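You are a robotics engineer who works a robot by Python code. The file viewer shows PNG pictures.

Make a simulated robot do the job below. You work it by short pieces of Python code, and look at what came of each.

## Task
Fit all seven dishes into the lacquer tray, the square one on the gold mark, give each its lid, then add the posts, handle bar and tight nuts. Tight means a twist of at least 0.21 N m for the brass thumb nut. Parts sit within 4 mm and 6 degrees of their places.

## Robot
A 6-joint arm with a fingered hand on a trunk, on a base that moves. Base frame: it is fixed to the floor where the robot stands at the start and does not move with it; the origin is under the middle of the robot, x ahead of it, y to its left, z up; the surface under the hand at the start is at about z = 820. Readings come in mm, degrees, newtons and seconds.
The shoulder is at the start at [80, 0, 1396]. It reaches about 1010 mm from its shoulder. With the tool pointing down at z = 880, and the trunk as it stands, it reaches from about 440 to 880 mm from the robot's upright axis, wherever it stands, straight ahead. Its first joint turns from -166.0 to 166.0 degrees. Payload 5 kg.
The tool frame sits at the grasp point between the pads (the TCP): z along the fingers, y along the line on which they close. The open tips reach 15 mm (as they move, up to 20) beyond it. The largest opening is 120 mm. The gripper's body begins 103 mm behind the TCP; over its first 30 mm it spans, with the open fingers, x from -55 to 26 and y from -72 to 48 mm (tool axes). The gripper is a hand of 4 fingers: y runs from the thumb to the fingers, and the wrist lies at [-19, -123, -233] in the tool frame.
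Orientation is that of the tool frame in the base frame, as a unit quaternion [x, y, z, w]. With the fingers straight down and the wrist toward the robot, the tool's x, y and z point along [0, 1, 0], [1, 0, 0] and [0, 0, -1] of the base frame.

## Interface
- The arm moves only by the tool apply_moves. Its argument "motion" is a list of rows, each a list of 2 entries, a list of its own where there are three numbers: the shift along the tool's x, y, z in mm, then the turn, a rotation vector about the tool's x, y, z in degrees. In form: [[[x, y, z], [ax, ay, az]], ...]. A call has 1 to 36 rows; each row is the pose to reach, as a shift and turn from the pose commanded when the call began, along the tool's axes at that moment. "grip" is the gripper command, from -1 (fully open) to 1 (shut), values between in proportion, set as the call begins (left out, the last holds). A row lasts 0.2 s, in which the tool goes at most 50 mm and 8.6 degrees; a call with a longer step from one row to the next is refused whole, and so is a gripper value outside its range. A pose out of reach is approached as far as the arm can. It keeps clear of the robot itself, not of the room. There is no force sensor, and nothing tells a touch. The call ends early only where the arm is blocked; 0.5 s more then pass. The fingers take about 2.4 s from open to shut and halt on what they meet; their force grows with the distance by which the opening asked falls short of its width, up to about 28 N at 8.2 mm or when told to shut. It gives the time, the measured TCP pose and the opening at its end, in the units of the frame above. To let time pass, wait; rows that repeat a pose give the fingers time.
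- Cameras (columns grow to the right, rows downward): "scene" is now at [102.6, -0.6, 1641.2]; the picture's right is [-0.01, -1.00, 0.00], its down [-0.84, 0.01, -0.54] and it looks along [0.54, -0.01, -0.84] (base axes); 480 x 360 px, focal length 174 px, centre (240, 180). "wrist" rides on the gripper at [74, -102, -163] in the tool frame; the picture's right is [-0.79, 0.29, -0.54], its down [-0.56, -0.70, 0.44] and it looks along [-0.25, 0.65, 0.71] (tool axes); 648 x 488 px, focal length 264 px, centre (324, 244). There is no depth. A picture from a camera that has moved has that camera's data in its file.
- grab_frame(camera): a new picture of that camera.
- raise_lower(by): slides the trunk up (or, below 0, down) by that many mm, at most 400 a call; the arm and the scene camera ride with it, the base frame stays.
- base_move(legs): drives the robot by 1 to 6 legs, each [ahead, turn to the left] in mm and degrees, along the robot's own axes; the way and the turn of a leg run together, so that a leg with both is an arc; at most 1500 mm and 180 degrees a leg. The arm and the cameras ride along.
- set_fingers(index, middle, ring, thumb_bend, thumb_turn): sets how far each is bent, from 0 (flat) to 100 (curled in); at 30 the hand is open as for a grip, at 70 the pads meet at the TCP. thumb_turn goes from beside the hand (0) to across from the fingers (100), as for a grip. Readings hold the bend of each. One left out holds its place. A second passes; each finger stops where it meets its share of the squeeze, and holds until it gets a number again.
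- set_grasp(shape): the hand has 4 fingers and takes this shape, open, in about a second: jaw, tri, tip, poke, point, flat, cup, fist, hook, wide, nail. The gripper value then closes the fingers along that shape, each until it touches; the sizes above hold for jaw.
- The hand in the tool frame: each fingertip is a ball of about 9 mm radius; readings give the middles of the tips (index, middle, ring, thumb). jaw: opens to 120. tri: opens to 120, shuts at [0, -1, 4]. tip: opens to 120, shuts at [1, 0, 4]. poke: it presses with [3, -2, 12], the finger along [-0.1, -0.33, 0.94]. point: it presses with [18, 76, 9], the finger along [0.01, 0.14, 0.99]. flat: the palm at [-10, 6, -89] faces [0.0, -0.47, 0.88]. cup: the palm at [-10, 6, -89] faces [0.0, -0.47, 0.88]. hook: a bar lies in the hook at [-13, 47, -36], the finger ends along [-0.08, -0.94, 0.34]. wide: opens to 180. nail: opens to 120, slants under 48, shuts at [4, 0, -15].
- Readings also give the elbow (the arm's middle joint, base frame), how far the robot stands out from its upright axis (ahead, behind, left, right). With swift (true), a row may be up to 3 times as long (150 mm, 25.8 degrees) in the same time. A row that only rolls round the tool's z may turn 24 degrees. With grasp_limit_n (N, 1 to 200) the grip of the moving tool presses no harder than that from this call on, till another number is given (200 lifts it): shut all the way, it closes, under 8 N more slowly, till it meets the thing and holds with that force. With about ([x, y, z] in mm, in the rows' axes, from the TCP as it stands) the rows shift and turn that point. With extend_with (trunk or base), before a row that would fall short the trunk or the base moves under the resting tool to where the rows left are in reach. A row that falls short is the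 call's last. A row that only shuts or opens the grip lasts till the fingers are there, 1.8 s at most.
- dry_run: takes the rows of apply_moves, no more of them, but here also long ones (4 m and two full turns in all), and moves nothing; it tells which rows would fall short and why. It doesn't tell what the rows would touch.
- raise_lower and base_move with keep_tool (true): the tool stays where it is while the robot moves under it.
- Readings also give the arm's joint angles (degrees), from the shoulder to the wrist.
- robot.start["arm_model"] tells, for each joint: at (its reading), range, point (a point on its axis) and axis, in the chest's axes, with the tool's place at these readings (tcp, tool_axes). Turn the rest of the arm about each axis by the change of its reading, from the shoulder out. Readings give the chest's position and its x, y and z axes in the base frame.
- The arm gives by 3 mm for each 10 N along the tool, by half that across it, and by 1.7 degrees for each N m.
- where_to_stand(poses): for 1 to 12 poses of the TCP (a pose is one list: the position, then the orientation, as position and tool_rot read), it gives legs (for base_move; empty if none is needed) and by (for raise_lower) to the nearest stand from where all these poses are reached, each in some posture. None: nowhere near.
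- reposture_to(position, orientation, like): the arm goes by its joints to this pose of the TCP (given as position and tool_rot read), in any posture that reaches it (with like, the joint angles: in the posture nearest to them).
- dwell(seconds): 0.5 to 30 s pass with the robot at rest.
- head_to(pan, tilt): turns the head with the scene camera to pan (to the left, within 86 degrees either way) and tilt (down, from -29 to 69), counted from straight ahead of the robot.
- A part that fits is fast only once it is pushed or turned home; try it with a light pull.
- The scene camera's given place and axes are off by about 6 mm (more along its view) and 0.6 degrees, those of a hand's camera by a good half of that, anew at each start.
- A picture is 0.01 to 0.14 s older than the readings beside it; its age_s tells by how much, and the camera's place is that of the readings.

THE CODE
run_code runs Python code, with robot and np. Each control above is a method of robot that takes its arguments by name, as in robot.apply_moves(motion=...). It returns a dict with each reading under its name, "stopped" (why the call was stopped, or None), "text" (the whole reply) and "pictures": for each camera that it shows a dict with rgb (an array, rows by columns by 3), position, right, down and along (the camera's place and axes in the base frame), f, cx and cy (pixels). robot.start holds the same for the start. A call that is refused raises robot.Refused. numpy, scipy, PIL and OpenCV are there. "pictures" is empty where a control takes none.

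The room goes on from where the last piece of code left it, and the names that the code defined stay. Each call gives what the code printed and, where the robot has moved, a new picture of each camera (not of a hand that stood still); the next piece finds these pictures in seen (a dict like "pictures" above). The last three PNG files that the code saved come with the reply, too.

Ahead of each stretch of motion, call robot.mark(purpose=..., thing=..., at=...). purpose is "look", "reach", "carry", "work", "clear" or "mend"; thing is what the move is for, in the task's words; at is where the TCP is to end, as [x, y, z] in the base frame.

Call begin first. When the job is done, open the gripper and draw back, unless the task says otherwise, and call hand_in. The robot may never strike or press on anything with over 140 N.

Request:
begin()

```text
The code runs in /workdir/runs/start0.
time_s: 0.0
position: [637.0, 326.2, 1139.8]
tool_rot: [0.707, 0.707, 0.0, 0.0]
width: 119.8
shape: jaw
bend: [30.0, 30.0, 30.0, 30.0, 97.0]
fingertips: [[8.1, 67.3, 3.6], [-14.5, 69.4, 5.1], [-35.7, 69.1, 0.3], [0.5, -69.2, 2.3]]
joint angles: [-35.3, 42.0, 0.0, 102.4, -21.9, -111.3, 21.2]
elbow: [327.1, 174.8, 1119.9]
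trunk travel left (down, up): [-675.0, 165.0]
robot x, y, heading: [0.9, 1.2, -0.1]
stands out: [728.0, 296.0, 417.0, 338.0]
chest position: [0.9, 0.4, 1395.6]
chest axes: [[1.0, 0.0, -0.0001], [0.0, 1.0, -0.0001], [0.0001, 0.0001, 1.0]]
head pan, tilt: [-0.6, 57.6]
at 0 s; pictures: scene, wrist
```

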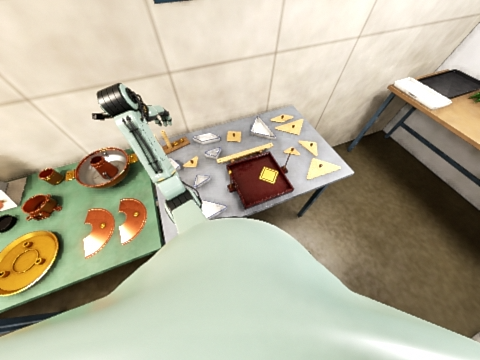

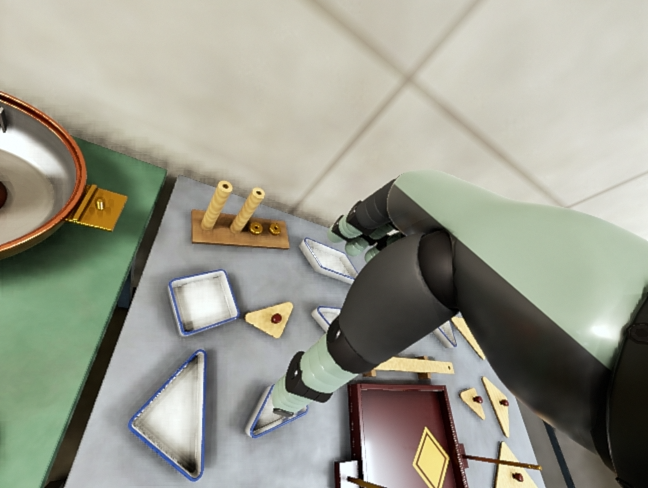

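```python
from PIL import Image
import json
s=robot.start
print(s.keys())
print(s['text'])
print(s['arm_model'])
for k,p in s['pictures'].items():
    print(k,{a:(b if a!='rgb' else b.shape) for a,b in p.items()})
im=Image.fromarray(s['pictures']['scene']['rgb'])
im.crop((150,90,370,240)).resize((1320,900),Image.BICUBIC).save('a.png')
im=Image.fromarray(s['pictures']['wrist']['rgb'])
im.resize((1296,976),Image.BICUBIC).save('b.png')
```

```text
dict_keys(['stopped', 'text', 'time_s', 'position', 'tool_rot', 'width', 'shape', 'bend', 'fingertips', 'joint angles', 'elbow', 'trunk travel left (down, up)', 'robot x, y, heading', 'stands out', 'chest position', 'chest axes', 'head pan, tilt', 'pictures', 'arm_model'])
time_s: 0.0
position: [637.0, 326.2, 1139.8]
tool_rot: [0.707, 0.707, 0.0, 0.0]
width: 119.8
shape: jaw
bend: [30.0, 30.0, 30.0, 30.0, 97.0]
fingertips: [[8.1, 67.3, 3.6], [-14.5, 69.4, 5.1], [-35.7, 69.1, 0.3], [0.5, -69.2, 2.3]]
joint angles: [-35.3, 42.0, 0.0, 102.4, -21.9, -111.3, 21.2]
elbow: [327.1, 174.8, 1119.9]
trunk travel left (down, up): [-675.0, 165.0]
robot x, y, heading: [0.9, 1.2, -0.1]
stands out: [728.0, 296.0, 417.0, 338.0]
chest position: [0.9, 0.4, 1395.6]
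chest axes: [[1.0, 0.0, -0.0001], [0.0, 1.0, -0.0001], [0.0001, 0.0001, 1.0]]
head pan, tilt: [-0.6, 57.6]
{'at': [-35.29, 41.97, 0.0, 102.39, -21.89, -111.27, 21.18], 'range': [[-164.0, 164.0], [-66.0, 124.0], [0.0, 0.0], [2.0, 147.0], [-164.0, 164.0], [-115.0, 115.0], [-172.0, 172.0]], 'point': [[79.9, -0.2, 105.1], [79.9, -0.2, 0.1], [146.5, 47.0, -90.7], [325.6, 173.8, -276.7], [403.0, 228.5, -210.9], [512.9, 306.3, -23.0], [555.1, 306.3, -78.9]], 'axis': [[0.0001, 0.0001, -1.0], [0.5777, -0.8163, 0.0], [0.0, 0.0, 0.0], [0.5777, -0.8163, 0.0], [0.4756, 0.3365, 0.8127], [0.2887, -0.9325, 0.2172], [0.6018, 0.0003, -0.7986]], 'slides': [False, False, False, False, False, False, False], 'tcp': [635.9, 325.8, -256.0], 'tool_axes': [[-0.0001, 1.0, 0.0003], [1.0, 0.0001, 0.0], [0.0, 0.0003, -1.0]]}
scene {'position': array([ 1.0260e+02, -6.0000e-01,  1.6412e+03]), 'right': array([-1.110e-02, -9.999e-01,  1.000e-04]), 'down': array([-0.8448,  0.0093, -0.5351]), 'along': array([ 0.535 , -0.006 , -0.8448]), 'f': 173.8, 'cx': 240.0, 'cy': 180.0, 'age_s': 0.019, 'rgb': (360, 480, 3)}
wrist {'position': array([ 534.3,  400.6, 1302.6]), 'right': array([ 0.2884, -0.789 ,  0.5425]), 'down': array([-0.7001, -0.5603, -0.4426]), 'along': array([ 0.6532, -0.2523, -0.714 ]), 'f': 264.2, 'cx': 324.0, 'cy': 244.0, 'age_s': 0.033, 'rgb': (488, 648, 3)}
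at 0 s; pictures: a.png, b.png
```

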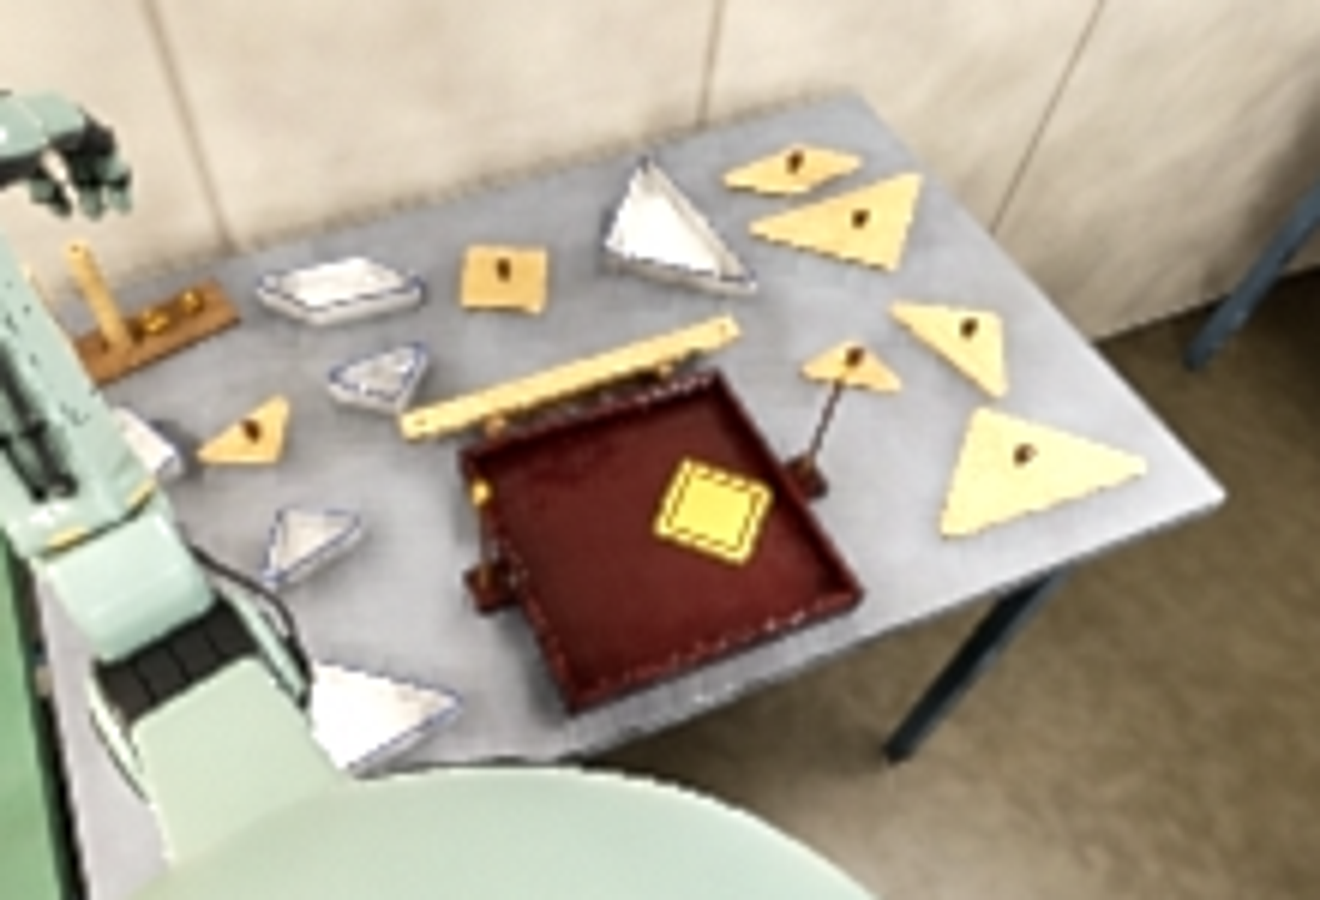

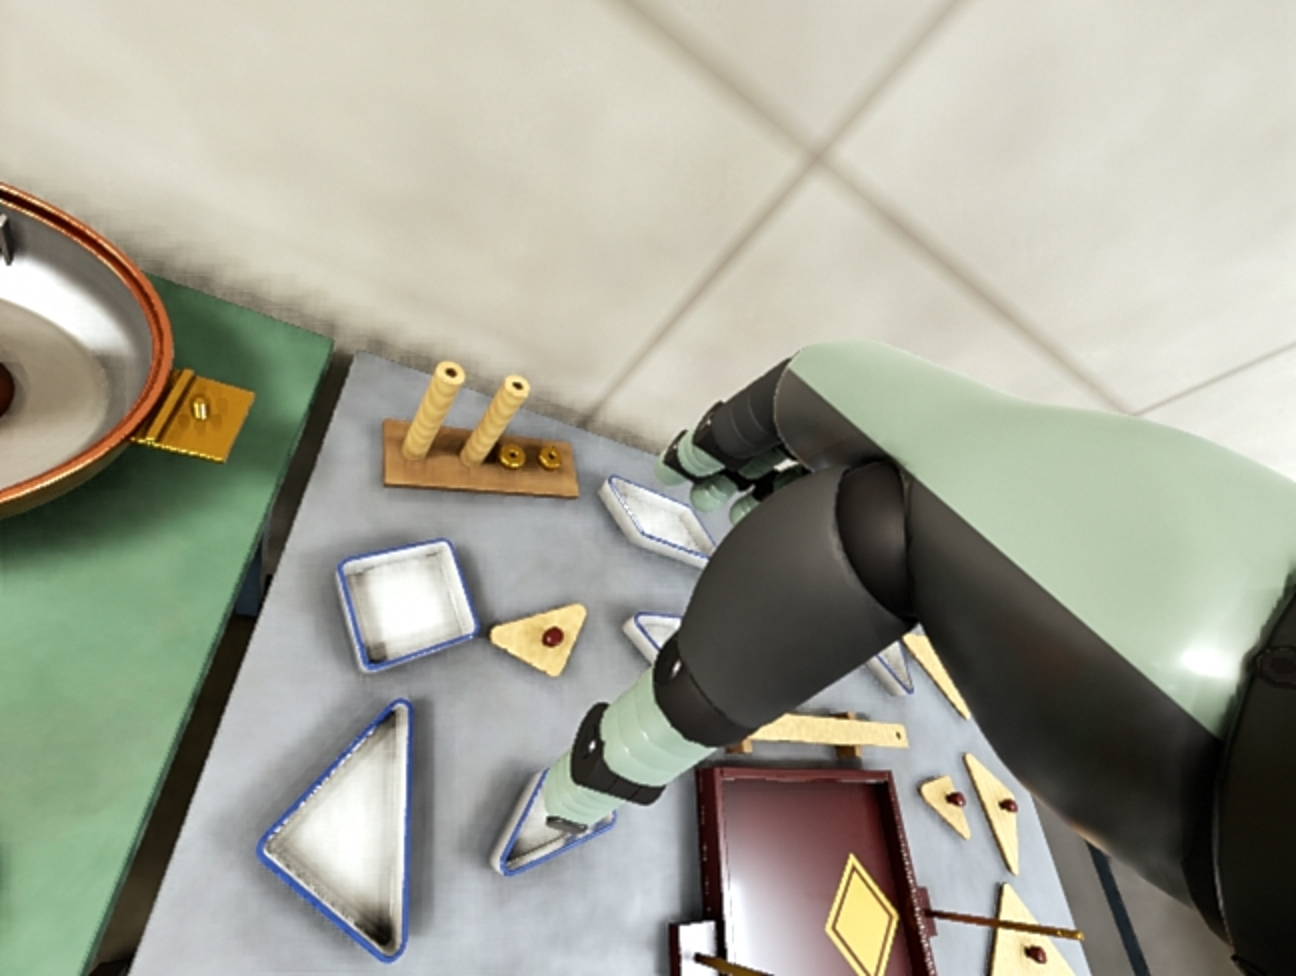

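```python
lib = r'''
import numpy as np, cv2
from PIL import Image, ImageDraw
from scipy.spatial.transform import Rotation as Rot, Slerp
def ray(p,u,v):
    d=np.array(p['along'])+np.array(p['right'])*(u-p['cx'])/p['f']+np.array(p['down'])*(v-p['cy'])/p['f']
    return d/np.linalg.norm(d)
def hit(p,u,v,z):
    d=ray(p,u,v); o=np.array(p['position']); return o+d*(z-o[2])/d[2]
def proj(p,X):
    X=np.asarray(X,float)-np.array(p['position'])
    a=X@np.array(p['along'])
    return np.stack([p['cx']+p['f']*(X@np.array(p['right']))/a, p['cy']+p['f']*(X@np.array(p['down']))/a],-1)
def tri(obs):
    A=np.zeros((3,3));b=np.zeros(3)
    for p,u,v in obs:
        d=ray(p,u,v);M=np.eye(3)-np.outer(d,d);A+=M;b+=M@np.array(p['position'])
    X=np.linalg.solve(A,b)
    return X,[np.round(proj(p,X)-[u,v],1) for p,u,v in obs]
def ortho(p,z,x0,x1,y0,y1,s=1.0,grid=50,fn=None):
    # picture up = +x, left = +y
    H=int((x1-x0)*s);W=int((y1-y0)*s)
    xs=x1-(np.arange(H)+.5)/s; ys=y1-(np.arange(W)+.5)/s
    X=np.stack(np.broadcast_arrays(xs[:,None],ys[None,:],z),-1)
    uv=proj(p,X).astype(np.float32)-0.5
    a=(X-np.array(p['position']))@np.array(p['along'])
    uv[a<=0]=-100
    im=cv2.remap(p['rgb'],uv[...,0],uv[...,1],cv2.INTER_CUBIC)
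    I=Image.fromarray(im);d=ImageDraw.Draw(I,'RGBA')
    if grid:
        for x in np.arange(np.ceil(x0/grid)*grid,x1,grid):
            d.line([(0,(x1-x)*s),(W,(x1-x)*s)],fill=(0,255,255,70));d.text((2,(x1-x)*s),str(int(x)),fill=(255,0,0,255))
        for y in np.arange(np.ceil(y0/grid)*grid,y1,grid):
            d.line([((y1-y)*s,0),((y1-y)*s,H)],fill=(0,255,255,70));d.text(((y1-y)*s,2),str(int(y)),fill=(255,0,0,255))
    if fn: I.save(fn)
    return I
def crop(p,u0,v0,u1,v1,s=4,fn=None,grid=20,pts=None,lines=None):
    I=Image.fromarray(p['rgb']).crop((u0,v0,u1,v1)).resize((int((u1-u0)*s),int((v1-v0)*s)),Image.BICUBIC)
    d=ImageDraw.Draw(I,'RGBA')
    if grid:
        for u in range(int(np.ceil(u0/grid)*grid),u1,grid):
            d.line([((u-u0)*s,0),((u-u0)*s,8)],fill=(255,0,0,255));d.text(((u-u0)*s+2,8),str(u),fill=(255,0,0,255))
        for v in range(int(np.ceil(v0/grid)*grid),v1,grid):
            d.line([(0,(v-v0)*s),(8,(v-v0)*s)],fill=(255,0,0,255));d.text((9,(v-v0)*s-4),str(v),fill=(255,0,0,255))
    if pts is not None:
        for X in pts:
            u,v=proj(p,X);u=(u-u0)*s;v=(v-v0)*s
            d.line([(u-4,v),(u+4,v)],fill=(0,255,0,255));d.line([(u,v-4),(u,v+4)],fill=(0,255,0,255))
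    if lines is not None:
        for L in lines:
            uv=(proj(p,np.array(L))-[u0,v0])*s
            d.line([tuple(q) for q in uv],fill=(0,255,0,200))
    if fn: I.save(fn)
    return I
'''
open('lib.py','w').write(lib); exec(lib)
P0=robot.start['pictures']
ortho(P0['scene'],820,200,1100,-600,700,1.0,100,'a.png')
ortho(P0['wrist'],820,200,1100,-600,700,1.0,100,'b.png')
```

```text
at 0 s; pictures: a.png, b.png
```

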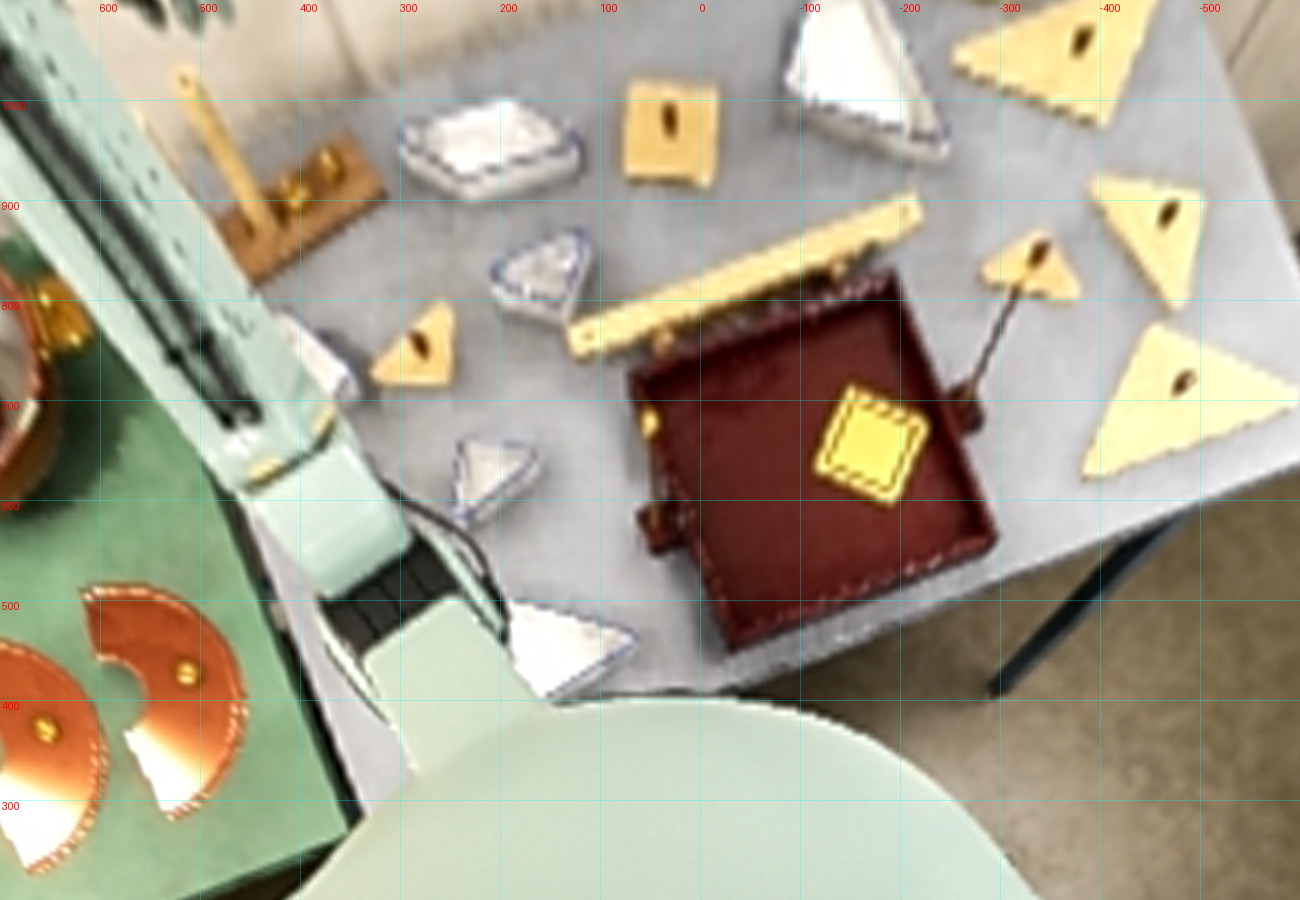

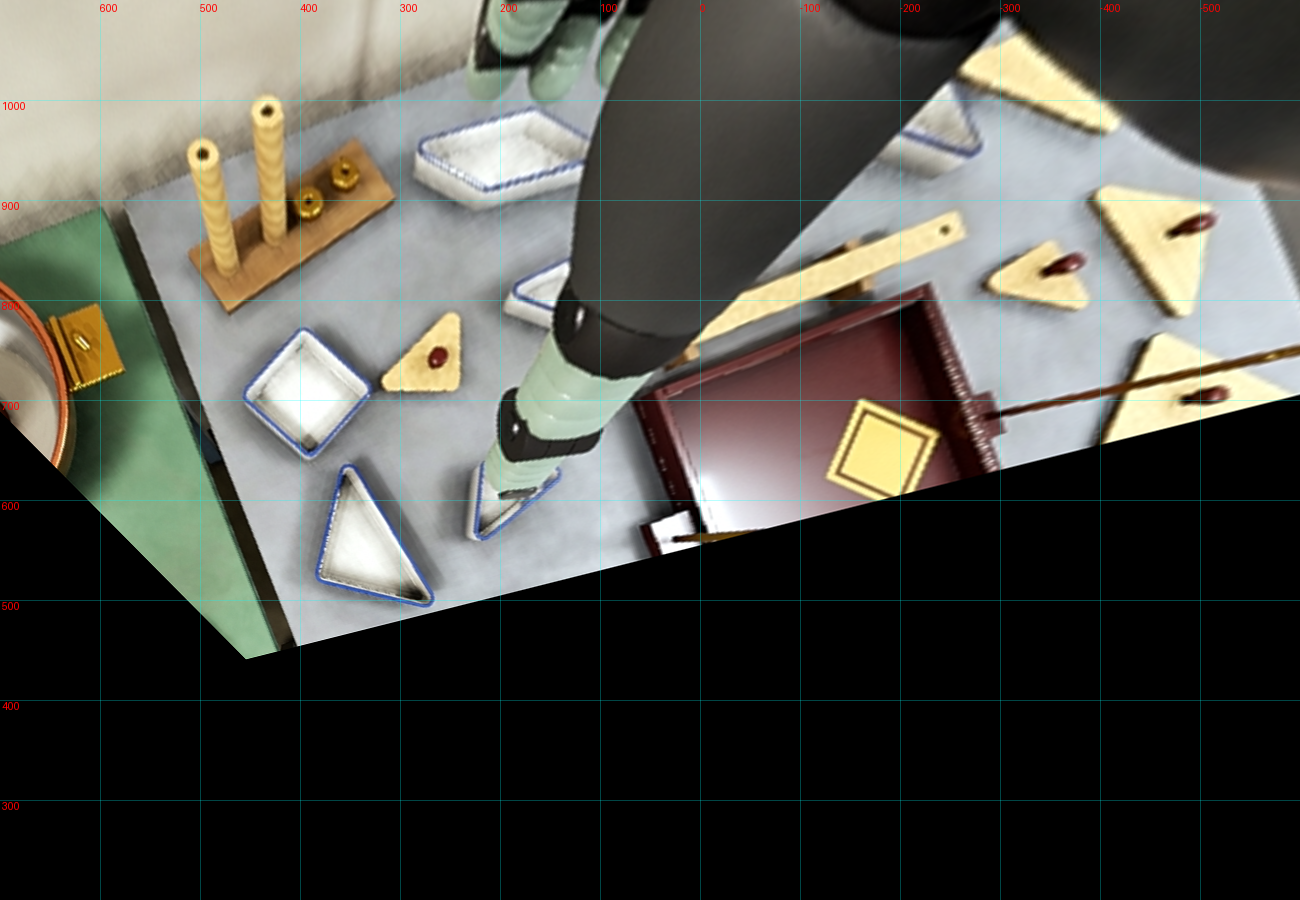

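```python
crop(P0['wrist'],120,255,320,488,5,'a.png')
crop(P0['wrist'],180,165,370,295,6,'b.png')
crop(P0['wrist'],320,340,560,488,5,'c.png')
```

```text
at 0 s; pictures: a.png, b.png, c.png
```

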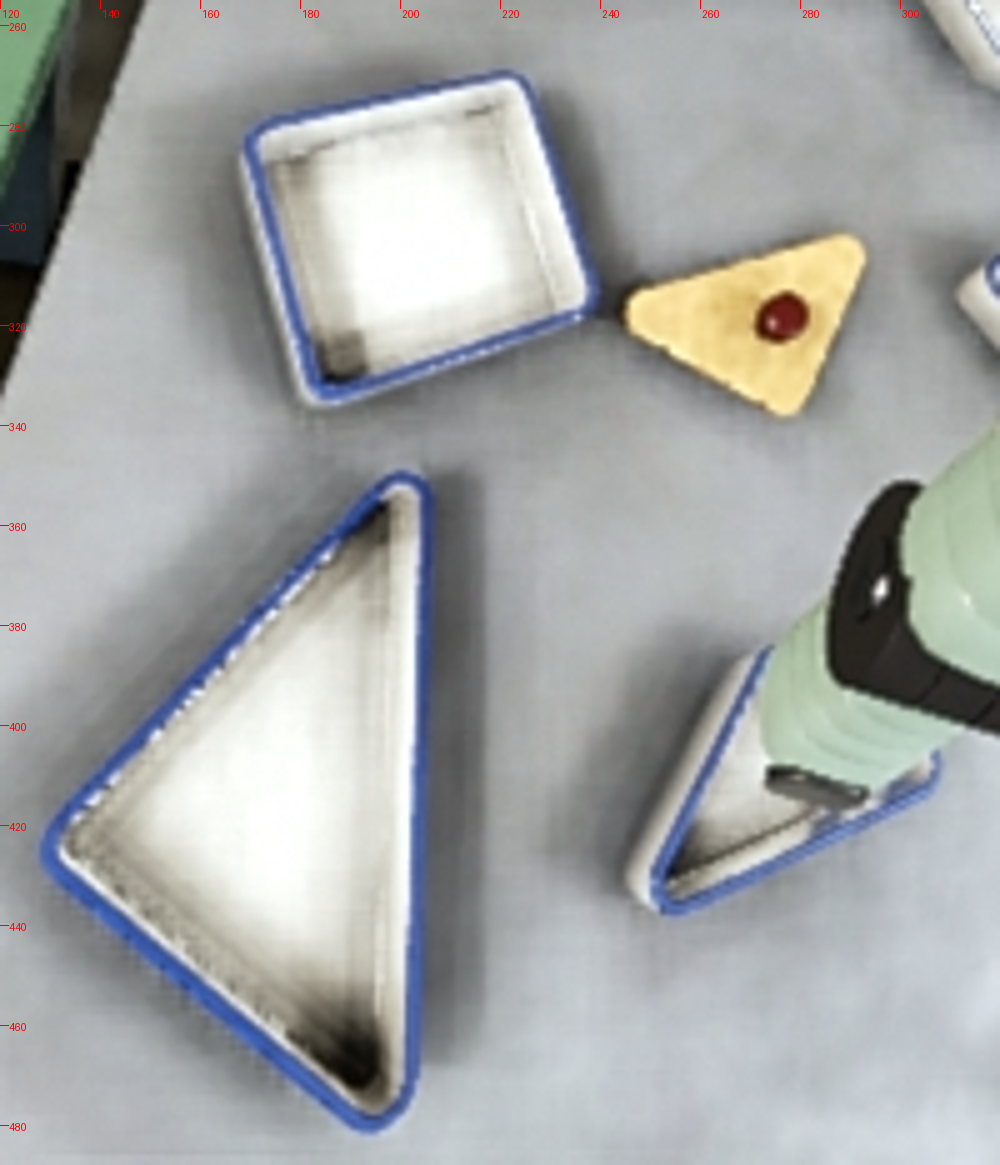

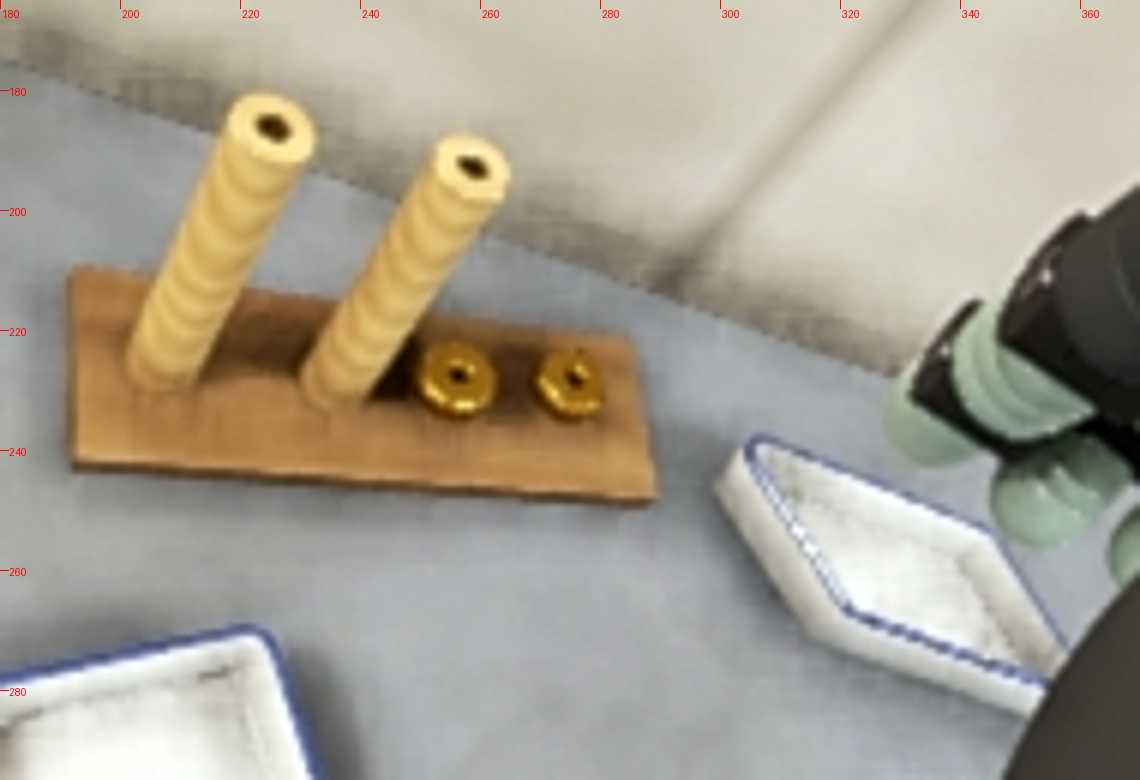

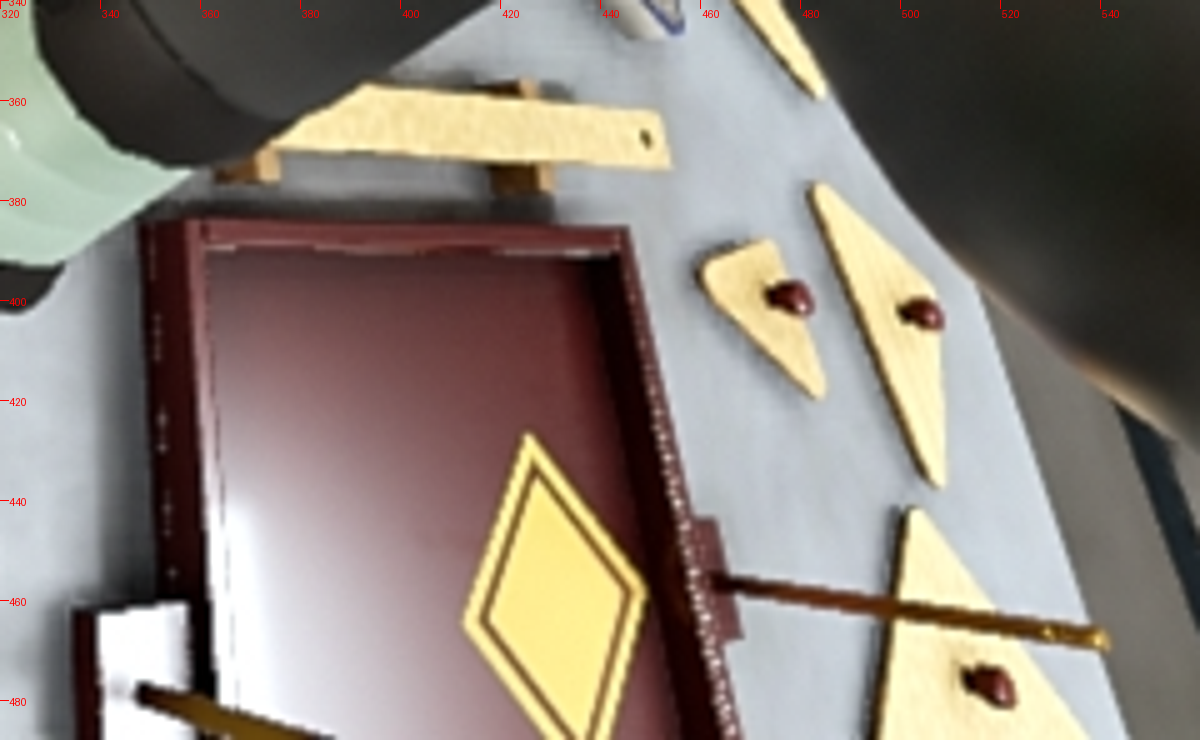

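```python
S,Wc=P0['scene'],P0['wrist']
def sc(u,v): return (S,150+u/6,90+v/6)
T={'rodtopR':[sc(848,365),(Wc,540,467.5)],
'rodbaseR':[sc(808,470),(Wc,463,456.3)],
'rodbaseL':[sc(487,580),(Wc,348,478.5)],
'post2top':[sc(75,247),(Wc,258.5,192.7)],
'nut1':[sc(152,322),(Wc,256.3,227.5)],
'nut2':[sc(188,299),(Wc,275.5,228)],
'knob s1':[sc(250,428),(Wc,276.6,318)],
'knob s2':[sc(855,354),(Wc,479,399.6)],
'knob m':[sc(968,325),(Wc,505,402.6)],
'knob L1':[sc(1024,452),(Wc,519,477)],
'mark top':[sc(682,456),(Wc,425.6,426)],
'mark left':[sc(652,537),(Wc,412,464.4)],
'tray BR':[sc(718,368),(Wc,445.6,385.2)],
'tray BL':[sc(456,449),(Wc,357.4,383.6)],
'bar hole R':[sc(727,324),(Wc,449.2,367.4)],
'par left':[sc(258,288),(Wc,305,238)],
'small1 tip':[sc(265,582),(Wc,252,436)],
}
for k,o in T.items():
    X,e=tri(o);print(k,X.round(1),e)
lib2=r'''
AM=robot.start['arm_model']
JP=np.array(AM['point']);JA=np.array(AM['axis']);JAT=np.array(AM['at']);JR=np.array(AM['range'])
JI=[0,1,3,4,5,6]
T0p=np.array(AM['tcp']);T0R=np.array(AM['tool_axes']).T
T0R=Rot.from_matrix(T0R).as_matrix()
def fk(q,full=False):
    R=np.eye(3);t=np.zeros(3);pts=[];axs=[]
    for i in JI:
        a=JA[i]/np.linalg.norm(JA[i])
        pts.append(R@JP[i]+t);axs.append(R@a)
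        Ri=Rot.from_rotvec(a*np.radians(q[i]-JAT[i])).as_matrix()
        t=R@(JP[i]-Ri@JP[i])+t;R=R@Ri
    if full: return R@T0p+t,R@T0R,np.array(pts),np.array(axs)
    return R@T0p+t,R@T0R
def ik(p,R,q0,it=40):
    q=np.array(q0,float)
    for _ in range(it):
        pp,RR,pts,axs=fk(q,True)
        e=np.r_[p-pp,200*Rot.from_matrix(R@RR.T).as_rotvec()]
        if np.linalg.norm(e)<0.05: break
        J=np.array([np.r_[np.cross(a,pp-o),200*a] for a,o in zip(axs,pts)]).T
        dq=np.linalg.solve(J.T@J+25*np.eye(6),J.T@e)
        m=np.abs(dq).max()
        if m>0.4:dq*=0.4/m
        q[JI]+=np.degrees(dq)
        q=np.clip(q,JR[:,0],JR[:,1])
    pp,RR=fk(q)
    return q,np.linalg.norm(np.r_[p-pp,200*Rot.from_matrix(R@RR.T).as_rotvec()])
def Rz(d): return Rot.from_euler('z',d,degrees=True).as_matrix()
RD=np.array([[0,1,0],[1,0,0],[0,0,-1.]])
def Rtool(yaw,pitch=0,roll=0):
    # yaw: heading of tool y; pitch>0: fingers swing forward (toward tool y); roll about tool y
    return Rz(yaw)@RD@Rot.from_euler('x',-pitch,degrees=True).as_matrix()@Rot.from_euler('y',roll,degrees=True).as_matrix()
def ikw(p,R,stand,q0=None):
    # stand=(x,y,heading,chest z)
    Rb=Rz(stand[2]);o=np.array([stand[0],stand[1],stand[3]])
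    return ik(Rb.T@(np.array(p)-o),Rb.T@R,JAT if q0 is None else q0)
'''
open('lib2.py','w').write(lib2); exec(lib2)
print(Rtool(0,20))
st=(0.9,0.4,0,1395.6)
for r in (450,550,650,750,850,900):
    out=[]
    for sgn in (1,-1):
        q=ikw([r,0,850],Rtool(0),st,[0,40,0,100,0,-100,0])[0]
        last=None
        for yaw in range(0,sgn*200,sgn*5):
            q,e=ikw([r,0,850],Rtool(yaw),st,q)
            if e>1:break
            last=yaw
        out.append(last)
    print(r,out,ikw([r,0,850],Rtool(0),st,[0,40,0,100,0,-100,0]))
```

```text
rodtopR [ 678.3 -259.7  993.4] [array([-0.1,  0.3]), array([ 0.6, -0.7])]
rodbaseR [ 679.8 -259.1  842.6] [array([-0.2,  0.6]), array([ 1.2, -1.2])]
rodbaseL [562.1  42.5 845.1] [array([-0.3,  0.6]), array([ 1.7, -1.6])]
post2top [852.9 423.  967.6] [array([-0.1,  0.4]), array([ 1.2, -1. ])]
nut1 [875.6 392.4 850. ] [array([ 0., -0.]), array([-0.1,  0.1])]
nut2 [901.2 358.4 855.1] [array([-0. ,  0.2]), array([ 0.4, -0.3])]
knob s1 [730.5 271.1 853.1] [array([-0.1,  0.2]), array([ 0.7, -0.4])]
knob s2 [ 821.6 -327.3  847.6] [array([-0.1,  0.4]), array([ 0.7, -0.7])]
knob m [ 861.2 -451.8  846.1] [array([-0.1,  0.5]), array([ 0.8, -0.8])]
knob L1 [ 698.6 -468.3  844.3] [array([-0.1,  0.4]), array([ 0.7, -0.8])]
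mark top [ 699.3 -141.8  839.4] [array([-0.2,  0.7]), array([ 1.4, -1.3])]
mark left [ 619.  -110.2  832. ] [array([ 0.1, -0.3]), array([-0.6,  0.6])]
tray BR [ 799.  -185.1  855.3] [array([-0.1,  0.3]), array([ 0.5, -0.5])]
tray BL [697.5  72.3 859.3] [array([-0.1,  0.3]), array([ 0.9, -0.7])]
bar hole R [ 849.6 -198.2  859.4] [array([-0.2,  0.9]), array([ 1.5, -1.4])]
par left [927.3 289.8 849. ] [array([ 0. , -0.3]), array([-0.7,  0.7])]
small1 tip [559.1 233.1 856.5] [array([ 0., -0.]), array([0., 0.])]
[[ 0.          0.93969262  0.34202014]
 [ 1.          0.          0.        ]
 [ 0.          0.34202014 -0.93969262]]
450 [85, -80] (array([  4.5628796 , -17.23314554,   0.        , 128.56535439,
         2.84645333, -74.44104215,  -4.42177523]), np.float64(0.00029478618046572256))
550 [95, -90] (array([  3.24760322,  -2.85026567,   0.        , 115.61311824,
         2.01308656, -75.81861391,  -3.09874667]), np.float64(0.0006753110392281728))
650 [145, -115] (array([  2.52030822,  10.76578563,   0.        ,  99.2543185 ,
         1.58323449, -73.05599959,  -2.48545845]), np.float64(0.00021124921827602017))
750 [80, -100] (array([  2.0588419 ,  24.95347933,   0.        ,  78.26582644,
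         1.35171342, -66.24609975,  -2.19972399]), np.float64(7.194474850920897e-05))
850 [30, -50] (array([  1.74000457,  43.23982878,   0.        ,  46.08836213,
         1.32094656, -52.3513321 ,  -2.20727362]), np.float64(0.0005648342849184508))
900 [None, None] (array([  1.61199348,  62.97505058,   0.        ,   6.17994397,
         1.64347026, -32.12319488,  -2.64773712]), np.float64(13.175293985938145))
at 0 s; pictures: none, as the robot has not moved
```

```python
def quat(R): return list(np.round(Rot.from_matrix(R).as_quat(),5))
def pose(p,yaw,pitch=0): return [float(v) for v in p]+[float(v) for v in quat(Rtool(yaw,pitch))]
tests={'parlid':[pose([1150,-330,845],-15)],
'L2':[pose([1000,-150,845],0)],
'par':[pose([940,210,845],15)],
'posts':[pose([830,470,930],30),pose([900,358,850],20)],
'all':[pose([1150,-330,845],-15),pose([830,470,930],30),pose([940,210,845],15),pose([640,-115,845],0)],
'left':[pose([1000,-150,845],0),pose([830,470,930],30),pose([940,210,845],15),pose([640,-115,845],0),pose([450,150,845],20)],
}
for k,v in tests.items():
    try: print(k,robot.where_to_stand(poses=v)['text'])
    except Exception as e: print(k,e)
im=Image.fromarray(S['rgb']); im.resize((1440,1080),Image.BICUBIC).save('a.png')
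```

```text
parlid legs: [[0.0, -26.6], [503.1, 0.0], [0.0, 26.6]]
by: 0.0
L2 legs: [[0.0, -14.0], [309.2, 0.0], [0.0, 14.0]]
by: 0.0
par legs: [[0.0, -14.0], [309.2, 0.0], [0.0, 14.0]]
by: 0.0
posts legs: [[0.0, -14.0], [309.2, 0.0], [0.0, 14.0]]
by: -100.0
all legs: [[0.0, -9.5], [456.2, 0.0], [0.0, 24.5]]
by: 0.0
left legs: [[0.0, -11.3], [382.4, 0.0], [0.0, 26.3]]
by: 0.0
at 0 s; pictures: scene, wrist, a.png
```

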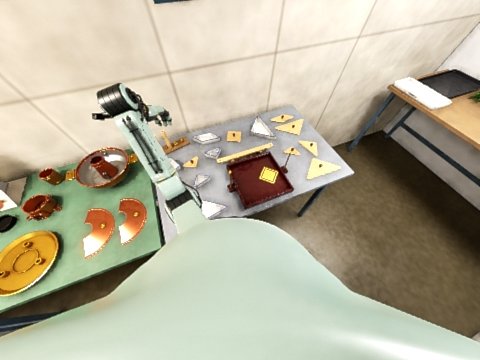

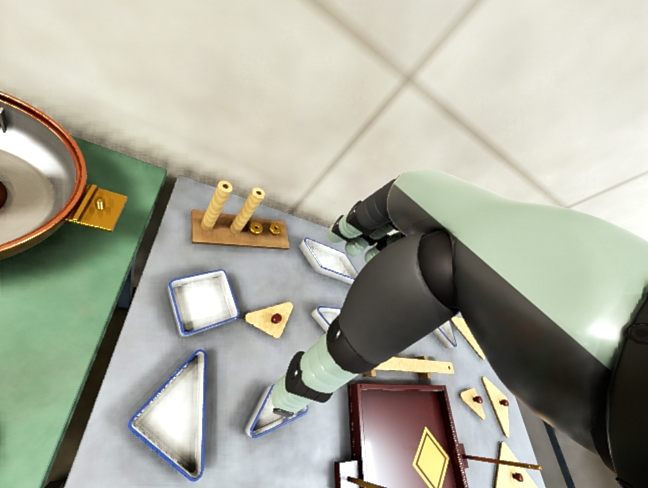

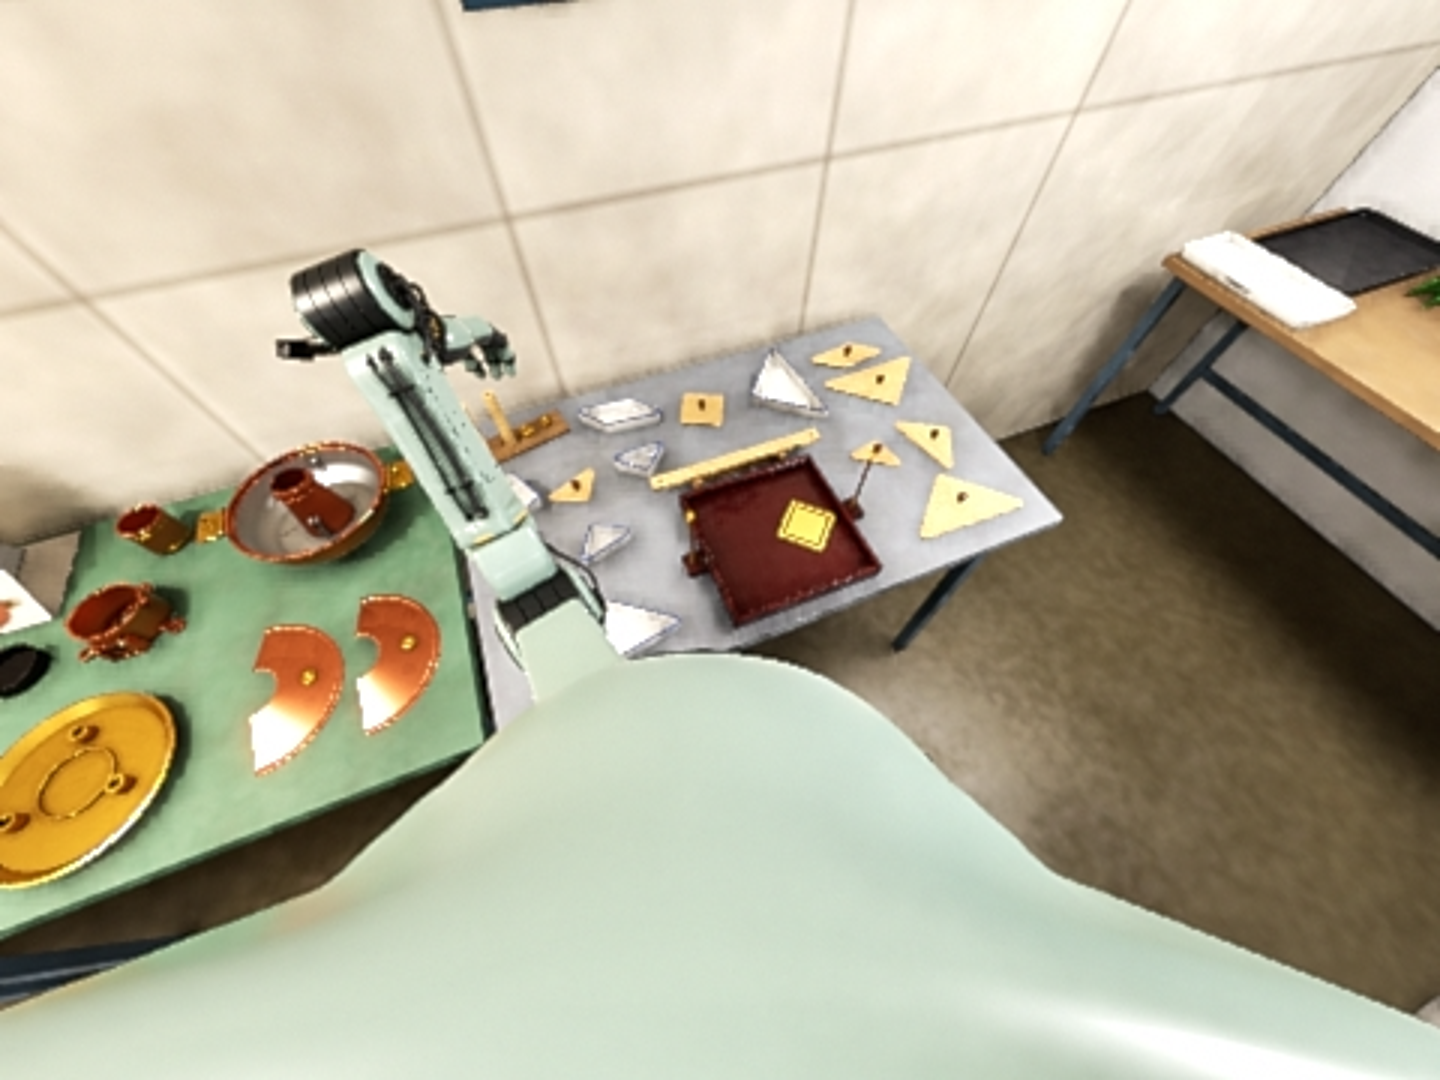

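```python
lib3=r'''
import pickle
def R6(w): return Rtool(w[3],w[4],w[5])
def full6(w):
    w=list(map(float,w)); return np.array(w+[0.]*(6-len(w)))
def mkpath(w0,wps,blend=40,v=44,w=7.8,acc=0.34,vend=None,slow=0):
    # wps: [x,y,z,yaw,pitch,roll]; the last `slow` mm go at vend mm/row
    W=[full6(w0)]+[full6(q) for q in wps]
    sc=np.array([1,1,1,v/w,v/w,v/w])
    pts=[W[0]]
    for i in range(1,len(W)-1):
        a,b,c=W[i-1],W[i],W[i+1]
        bl=blend[i-1] if np.ndim(blend) else blend
        la=np.linalg.norm((a-b)*sc);lc=np.linalg.norm((c-b)*sc)
        A=b+(a-b)*min(bl/max(la,1e-6),0.5);C=b+(c-b)*min(bl/max(lc,1e-6),0.5)
        for t in np.linspace(0,1,12): pts.append((1-t)**2*A+2*t*(1-t)*b+t*t*C)
    pts.append(W[-1])
    D=[pts[0]]
    for a,b in zip(pts[:-1],pts[1:]):
        n=max(1,int(np.linalg.norm((b-a)*sc)/1.0))
        for t in np.arange(1,n+1)/n: D.append(a+(b-a)*t)
    D=np.array(D);dp=np.linalg.norm(np.diff(D[:,:3],axis=0),axis=1);da=np.linalg.norm(np.diff(D[:,3:],axis=0),axis=1)
    ds=np.maximum(np.maximum(dp/v,da/w),1e-9);s=np.r_[0,np.cumsum(ds)]
    cap=np.ones(len(s))
    if vend:
        rem=np.r_[np.cumsum(dp[::-1])[::-1],0]; cap[rem<=slow]=vend/v
    sp=cap.copy();sp[0]=0.08;sp[-1]=0.04
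    for i in range(1,len(s)): sp[i]=min(sp[i],np.sqrt(sp[i-1]**2+2*acc*ds[i-1]))
    for i in range(len(s)-2,-1,-1): sp[i]=min(sp[i],np.sqrt(sp[i+1]**2+2*acc*ds[i]))
    t=np.r_[0,np.cumsum(2*ds/(sp[1:]+sp[:-1]))]
    n=max(1,int(np.ceil(t[-1])))
    tt=np.arange(1,n+1)/n*t[-1]
    return np.array([np.interp(tt,t,D[:,k]) for k in range(6)]).T
def torows(w0,path):
    R0=R6(w0);p0=np.array(w0[:3])
    return [[[float(x) for x in np.round(R0.T@(q[:3]-p0),3)],[float(x) for x in np.round(Rot.from_matrix(R0.T@R6(q)).as_rotvec(degrees=True),3)]] for q in path]
def meas(r):
    R=Rot.from_quat(r['tool_rot']).as_matrix()
    return np.array(r['position'],float),R
def stand_of(r):
    c=r['chest position'];ax=np.array(r['chest axes'])
    return (c[0],c[1],np.degrees(np.arctan2(ax[0][1],ax[0][0])),c[2])
def report(r):
    p,R=meas(r)
    e=Rot.from_matrix(R@R6(G['cmd']).T).as_rotvec(degrees=True)
    print('t',r['time_s'],'pos',p,'err',(p-G['cmd'][:3]).round(1),'roterr',e.round(2),'w',r['width'],'q',r['joint angles'],'chest',r['chest position'],'stopped',r['stopped'])
def check(path,stand=None,q=None,verbose=True):
    r=G['last'];st=stand or stand_of(r);q=np.array(r['joint angles'] if q is None else q);worst=0;Q=[];E=[]
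    for w in path:
        q,e=ikw(w[:3],R6(w),st,q);Q.append(q);E.append(e)
    Q=np.array(Q)
    if verbose: print('rows',len(path),'ik err',np.round(max(E),1),'qmin',Q.min(0).round(0),'qmax',Q.max(0).round(0),'maxstep',np.abs(np.diff(Q,axis=0)).max().round(1) if len(Q)>1 else 0)
    return max(E),Q
def run(path,grip=None,**kw):
    for i in range(0,len(path),36):
        part=path[i:i+36]
        a=dict(motion=torows(G['cmd'],part),**kw)
        if grip is not None and i==0: a['grip']=float(grip)
        r=robot.apply_moves(**a);G['cmd']=part[-1].copy();G['last']=r
        if r['stopped']:
            print(r['text']);break
    report(r);return r
def go(wps,grip=None,dry=False,limit=None,**kw):
    path=mkpath(G['cmd'],wps,**kw)
    e,Q=check(path)
    if dry:
        print(robot.dry_run(motion=torows(G['cmd'],path[:36] if len(path)<=36 else path[np.linspace(0,len(path)-1,36).astype(int)]))['text']);return path
    if e>3: raise RuntimeError('out of reach by my model')
    return run(path,grip,**({'grasp_limit_n':limit} if limit else {}))
def gv(width): return 1-2*width/120.
def grip(val,n=1,limit=None):
    return run(np.array([G['cmd']]*n),val,**({'grasp_limit_n':limit} if limit else {}))
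def snap(name,cam='wrist'):
    r=robot.grab_frame(camera=cam);p=dict(r['pictures'][cam]);p['read']={k:v for k,v in G['last'].items() if k not in('pictures',)}
    p['cam']=cam;PIC[name]=p;pickle.dump(p,open('pic_%s.pkl'%name,'wb'));return p
def mark(purpose,thing,at): robot.mark(purpose=purpose,thing=thing,at=[float(round(v,1)) for v in at[:3]])
'''
open('lib3.py','w').write(lib3); exec(lib3)
G={'cmd':np.array([637.0,326.2,1139.8,0,0,0]),'last':robot.start};PIC={}
PIC['w0']=dict(P0['wrist'],cam='wrist',read={k:v for k,v in robot.start.items() if k!='pictures'});PIC['s0']=dict(P0['scene'],cam='scene')
mark('reach','square dish',[697,393,842])
r=go([[697,393,905,48]])
print(r['text']); print(r['pictures'].keys())
p=snap('w1');ps=snap('s1','scene')
crop(p,0,0,648,488,2,'a.png',grid=50)
```

```text
rows 9 ik err 0.0 qmin [ -35.   35.    0.   66.  -20. -110.  -21.] qmax [-28.  41.   0. 102.  13. -69.  20.] maxstep 7.9
t 2.3 pos [695.6 392.1 906.4] err [-1.4 -0.9  1.4] roterr [-0.04 -0.11 -0.2 ] w 119.9 q [-27.8, 37.7, 0.0, 65.9, 12.7, -68.7, -21.0] chest [0.8, 0.1, 1395.6] stopped None
time_s: 2.3
position: [695.6, 392.1, 906.4]
tool_rot: [0.36, 0.933, 0.0, 0.001]
width: 119.9
shape: jaw
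bend: [30.0, 30.0, 30.0, 30.0, 97.0]
fingertips: [[8.1, 67.3, 3.6], [-14.5, 69.4, 5.1], [-35.7, 69.1, 0.3], [-0.5, -69.7, 2.1]]
joint angles: [-27.8, 37.7, 0.0, 65.9, 12.7, -68.7, -21.0]
elbow: [326.7, 130.4, 1097.1]
joints allow a turn about the tool's z of: [90.0, -50.0]
trunk travel left (down, up): [-675.0, 165.0]
robot x, y, heading: [0.9, 1.2, -0.1]
stands out: [786.0, 296.0, 462.0, 338.0]
chest position: [0.8, 0.1, 1395.6]
chest axes: [[1.0, 0.0, 0.0], [0.0, 1.0, 0.0001], [0.0, -0.0001, 1.0]]
head pan, tilt: [-0.6, 57.6]
dict_keys([])
at 2 s; pictures: scene, wrist, a.png
```

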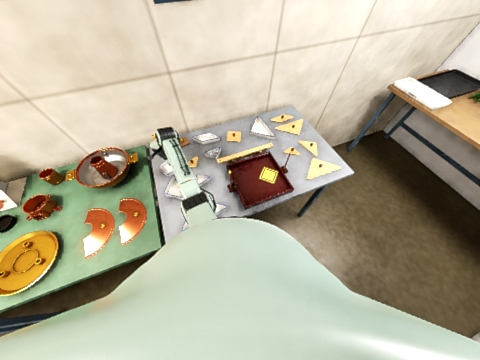

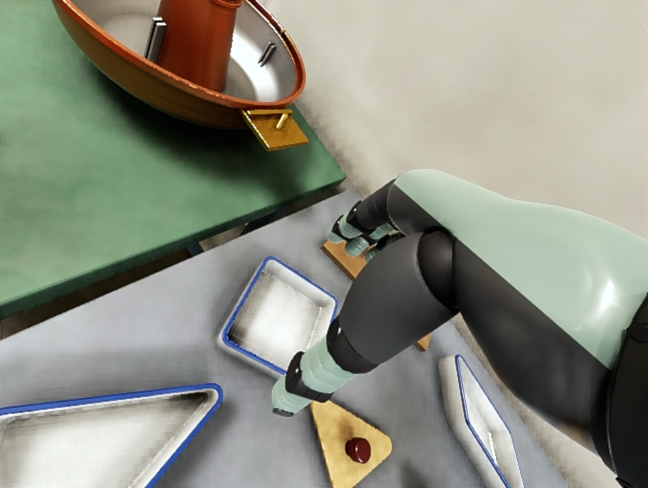

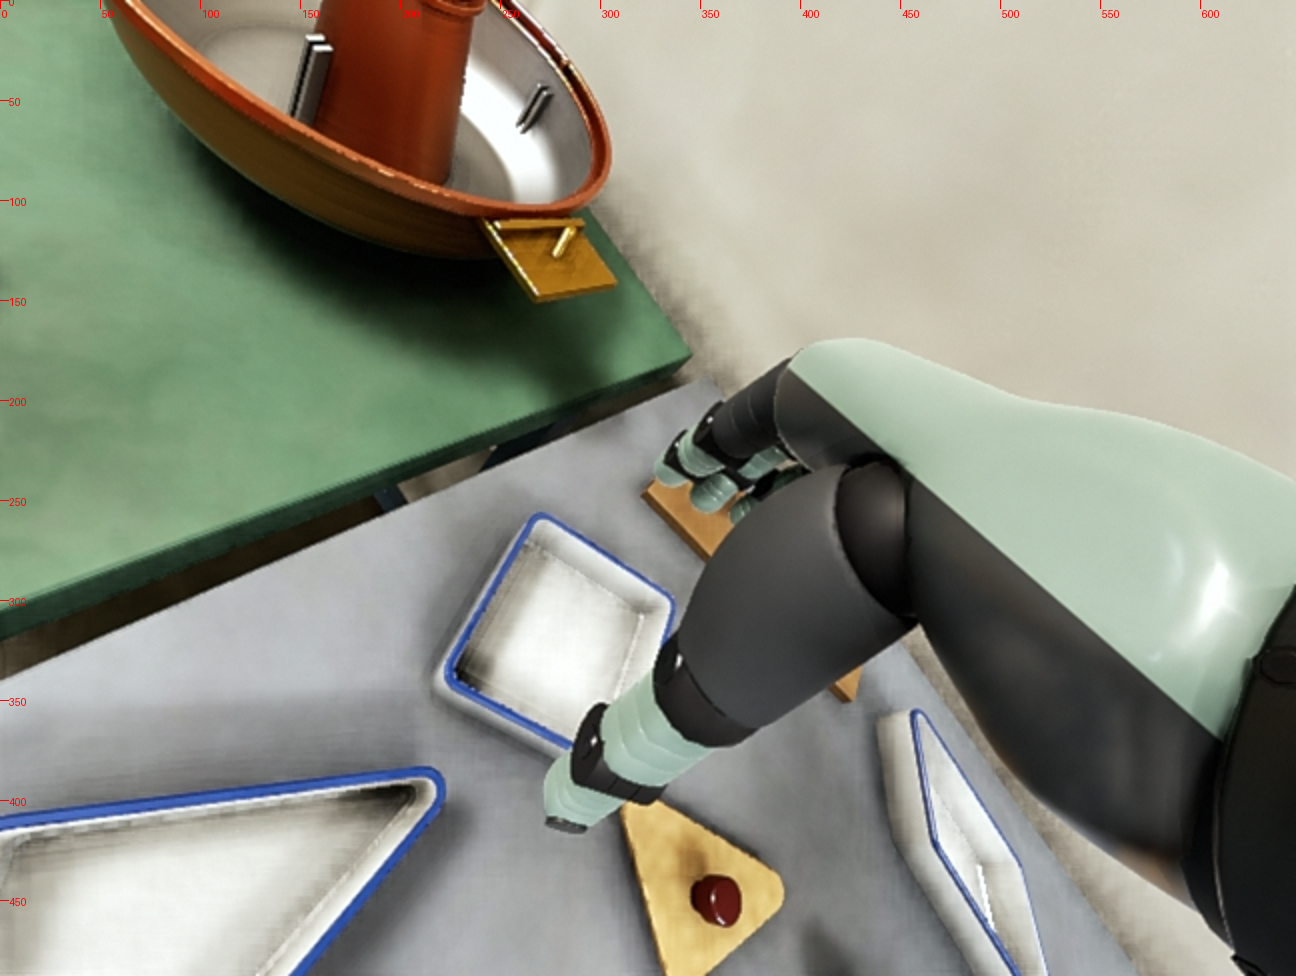

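```python
p=PIC['w1']
crop(p,200,220,400,430,5,'a.png')
crop(p,0,370,240,488,5,'b.png')
o={'sq top':[(PIC['w0'],222.5,270.5),(p,337,301)],'sq left':[(PIC['w0'],170,283),(p,270,258)],'sq bot':[(PIC['w0'],184,333),(p,224.5,339)],
'M tip':[(PIC['w0'],201.5,350.5),(p,220,389)],'knob':[(PIC['w0'],276.6,317.5),(p,359,447)],'P':[(PIC['w0'],305.5,238),(p,458,356)],
'stand c':[(PIC['w0'],192,241.7),(p,321.5,246)]}
for k,v in o.items():
    X,e=tri(v);print(k,X.round(1),e)
print({k:p[k] for k in('position','right','down','along','f')})
for n in('w0','w1'):
    q=PIC[n];pp,R=meas(q['read']);print(R.T@(q['position']-pp),R.T@q['right'],R.T@q['down'],R.T@q['along'])
```

```text
sq top [758.2 397.4 844.8] [array([0.5, 0.1]), array([-0.5, -0.5])]
sq left [692.5 452.4 848.3] [array([-0.,  0.]), array([0.1, 0. ])]
sq bot [643.7 391.3 824.4] [array([-0.4,  0.3]), array([0.8, 0.1])]
M tip [630.1 355.4 837.1] [array([-0.5,  0.3]), array([1.1, 0.3])]
knob [740.6 265.  828.3] [array([0.1, 0.1]), array([-0. , -0.4])]
P [941.6 284.1 836.8] [array([0.3, 0.2]), array([-0.3, -0.6])]
stand c [788.9 474.2 816. ] [array([-0.7,  0.1]), array([0.8, 0.5])]
{'position': array([ 572.2,  366.7, 1068.6]), 'right': array([ 0.7785, -0.314 ,  0.5434]), 'down': array([-0.0539, -0.896 , -0.4406]), 'along': array([ 0.6253,  0.3138, -0.7145]), 'f': 264.2}
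[  74.4 -102.7 -162.8] [-0.789   0.2884 -0.5425] [-0.5603 -0.7001  0.4426] [-0.2523  0.6532  0.714 ]
[  74.05354518 -101.58786309 -162.41163295] [-0.78865695  0.29069079 -0.5417203 ] [-0.56109044 -0.70029951  0.44114361] [-0.25112312  0.65196969  0.71543936]
at 2 s; pictures: a.png, b.png
```

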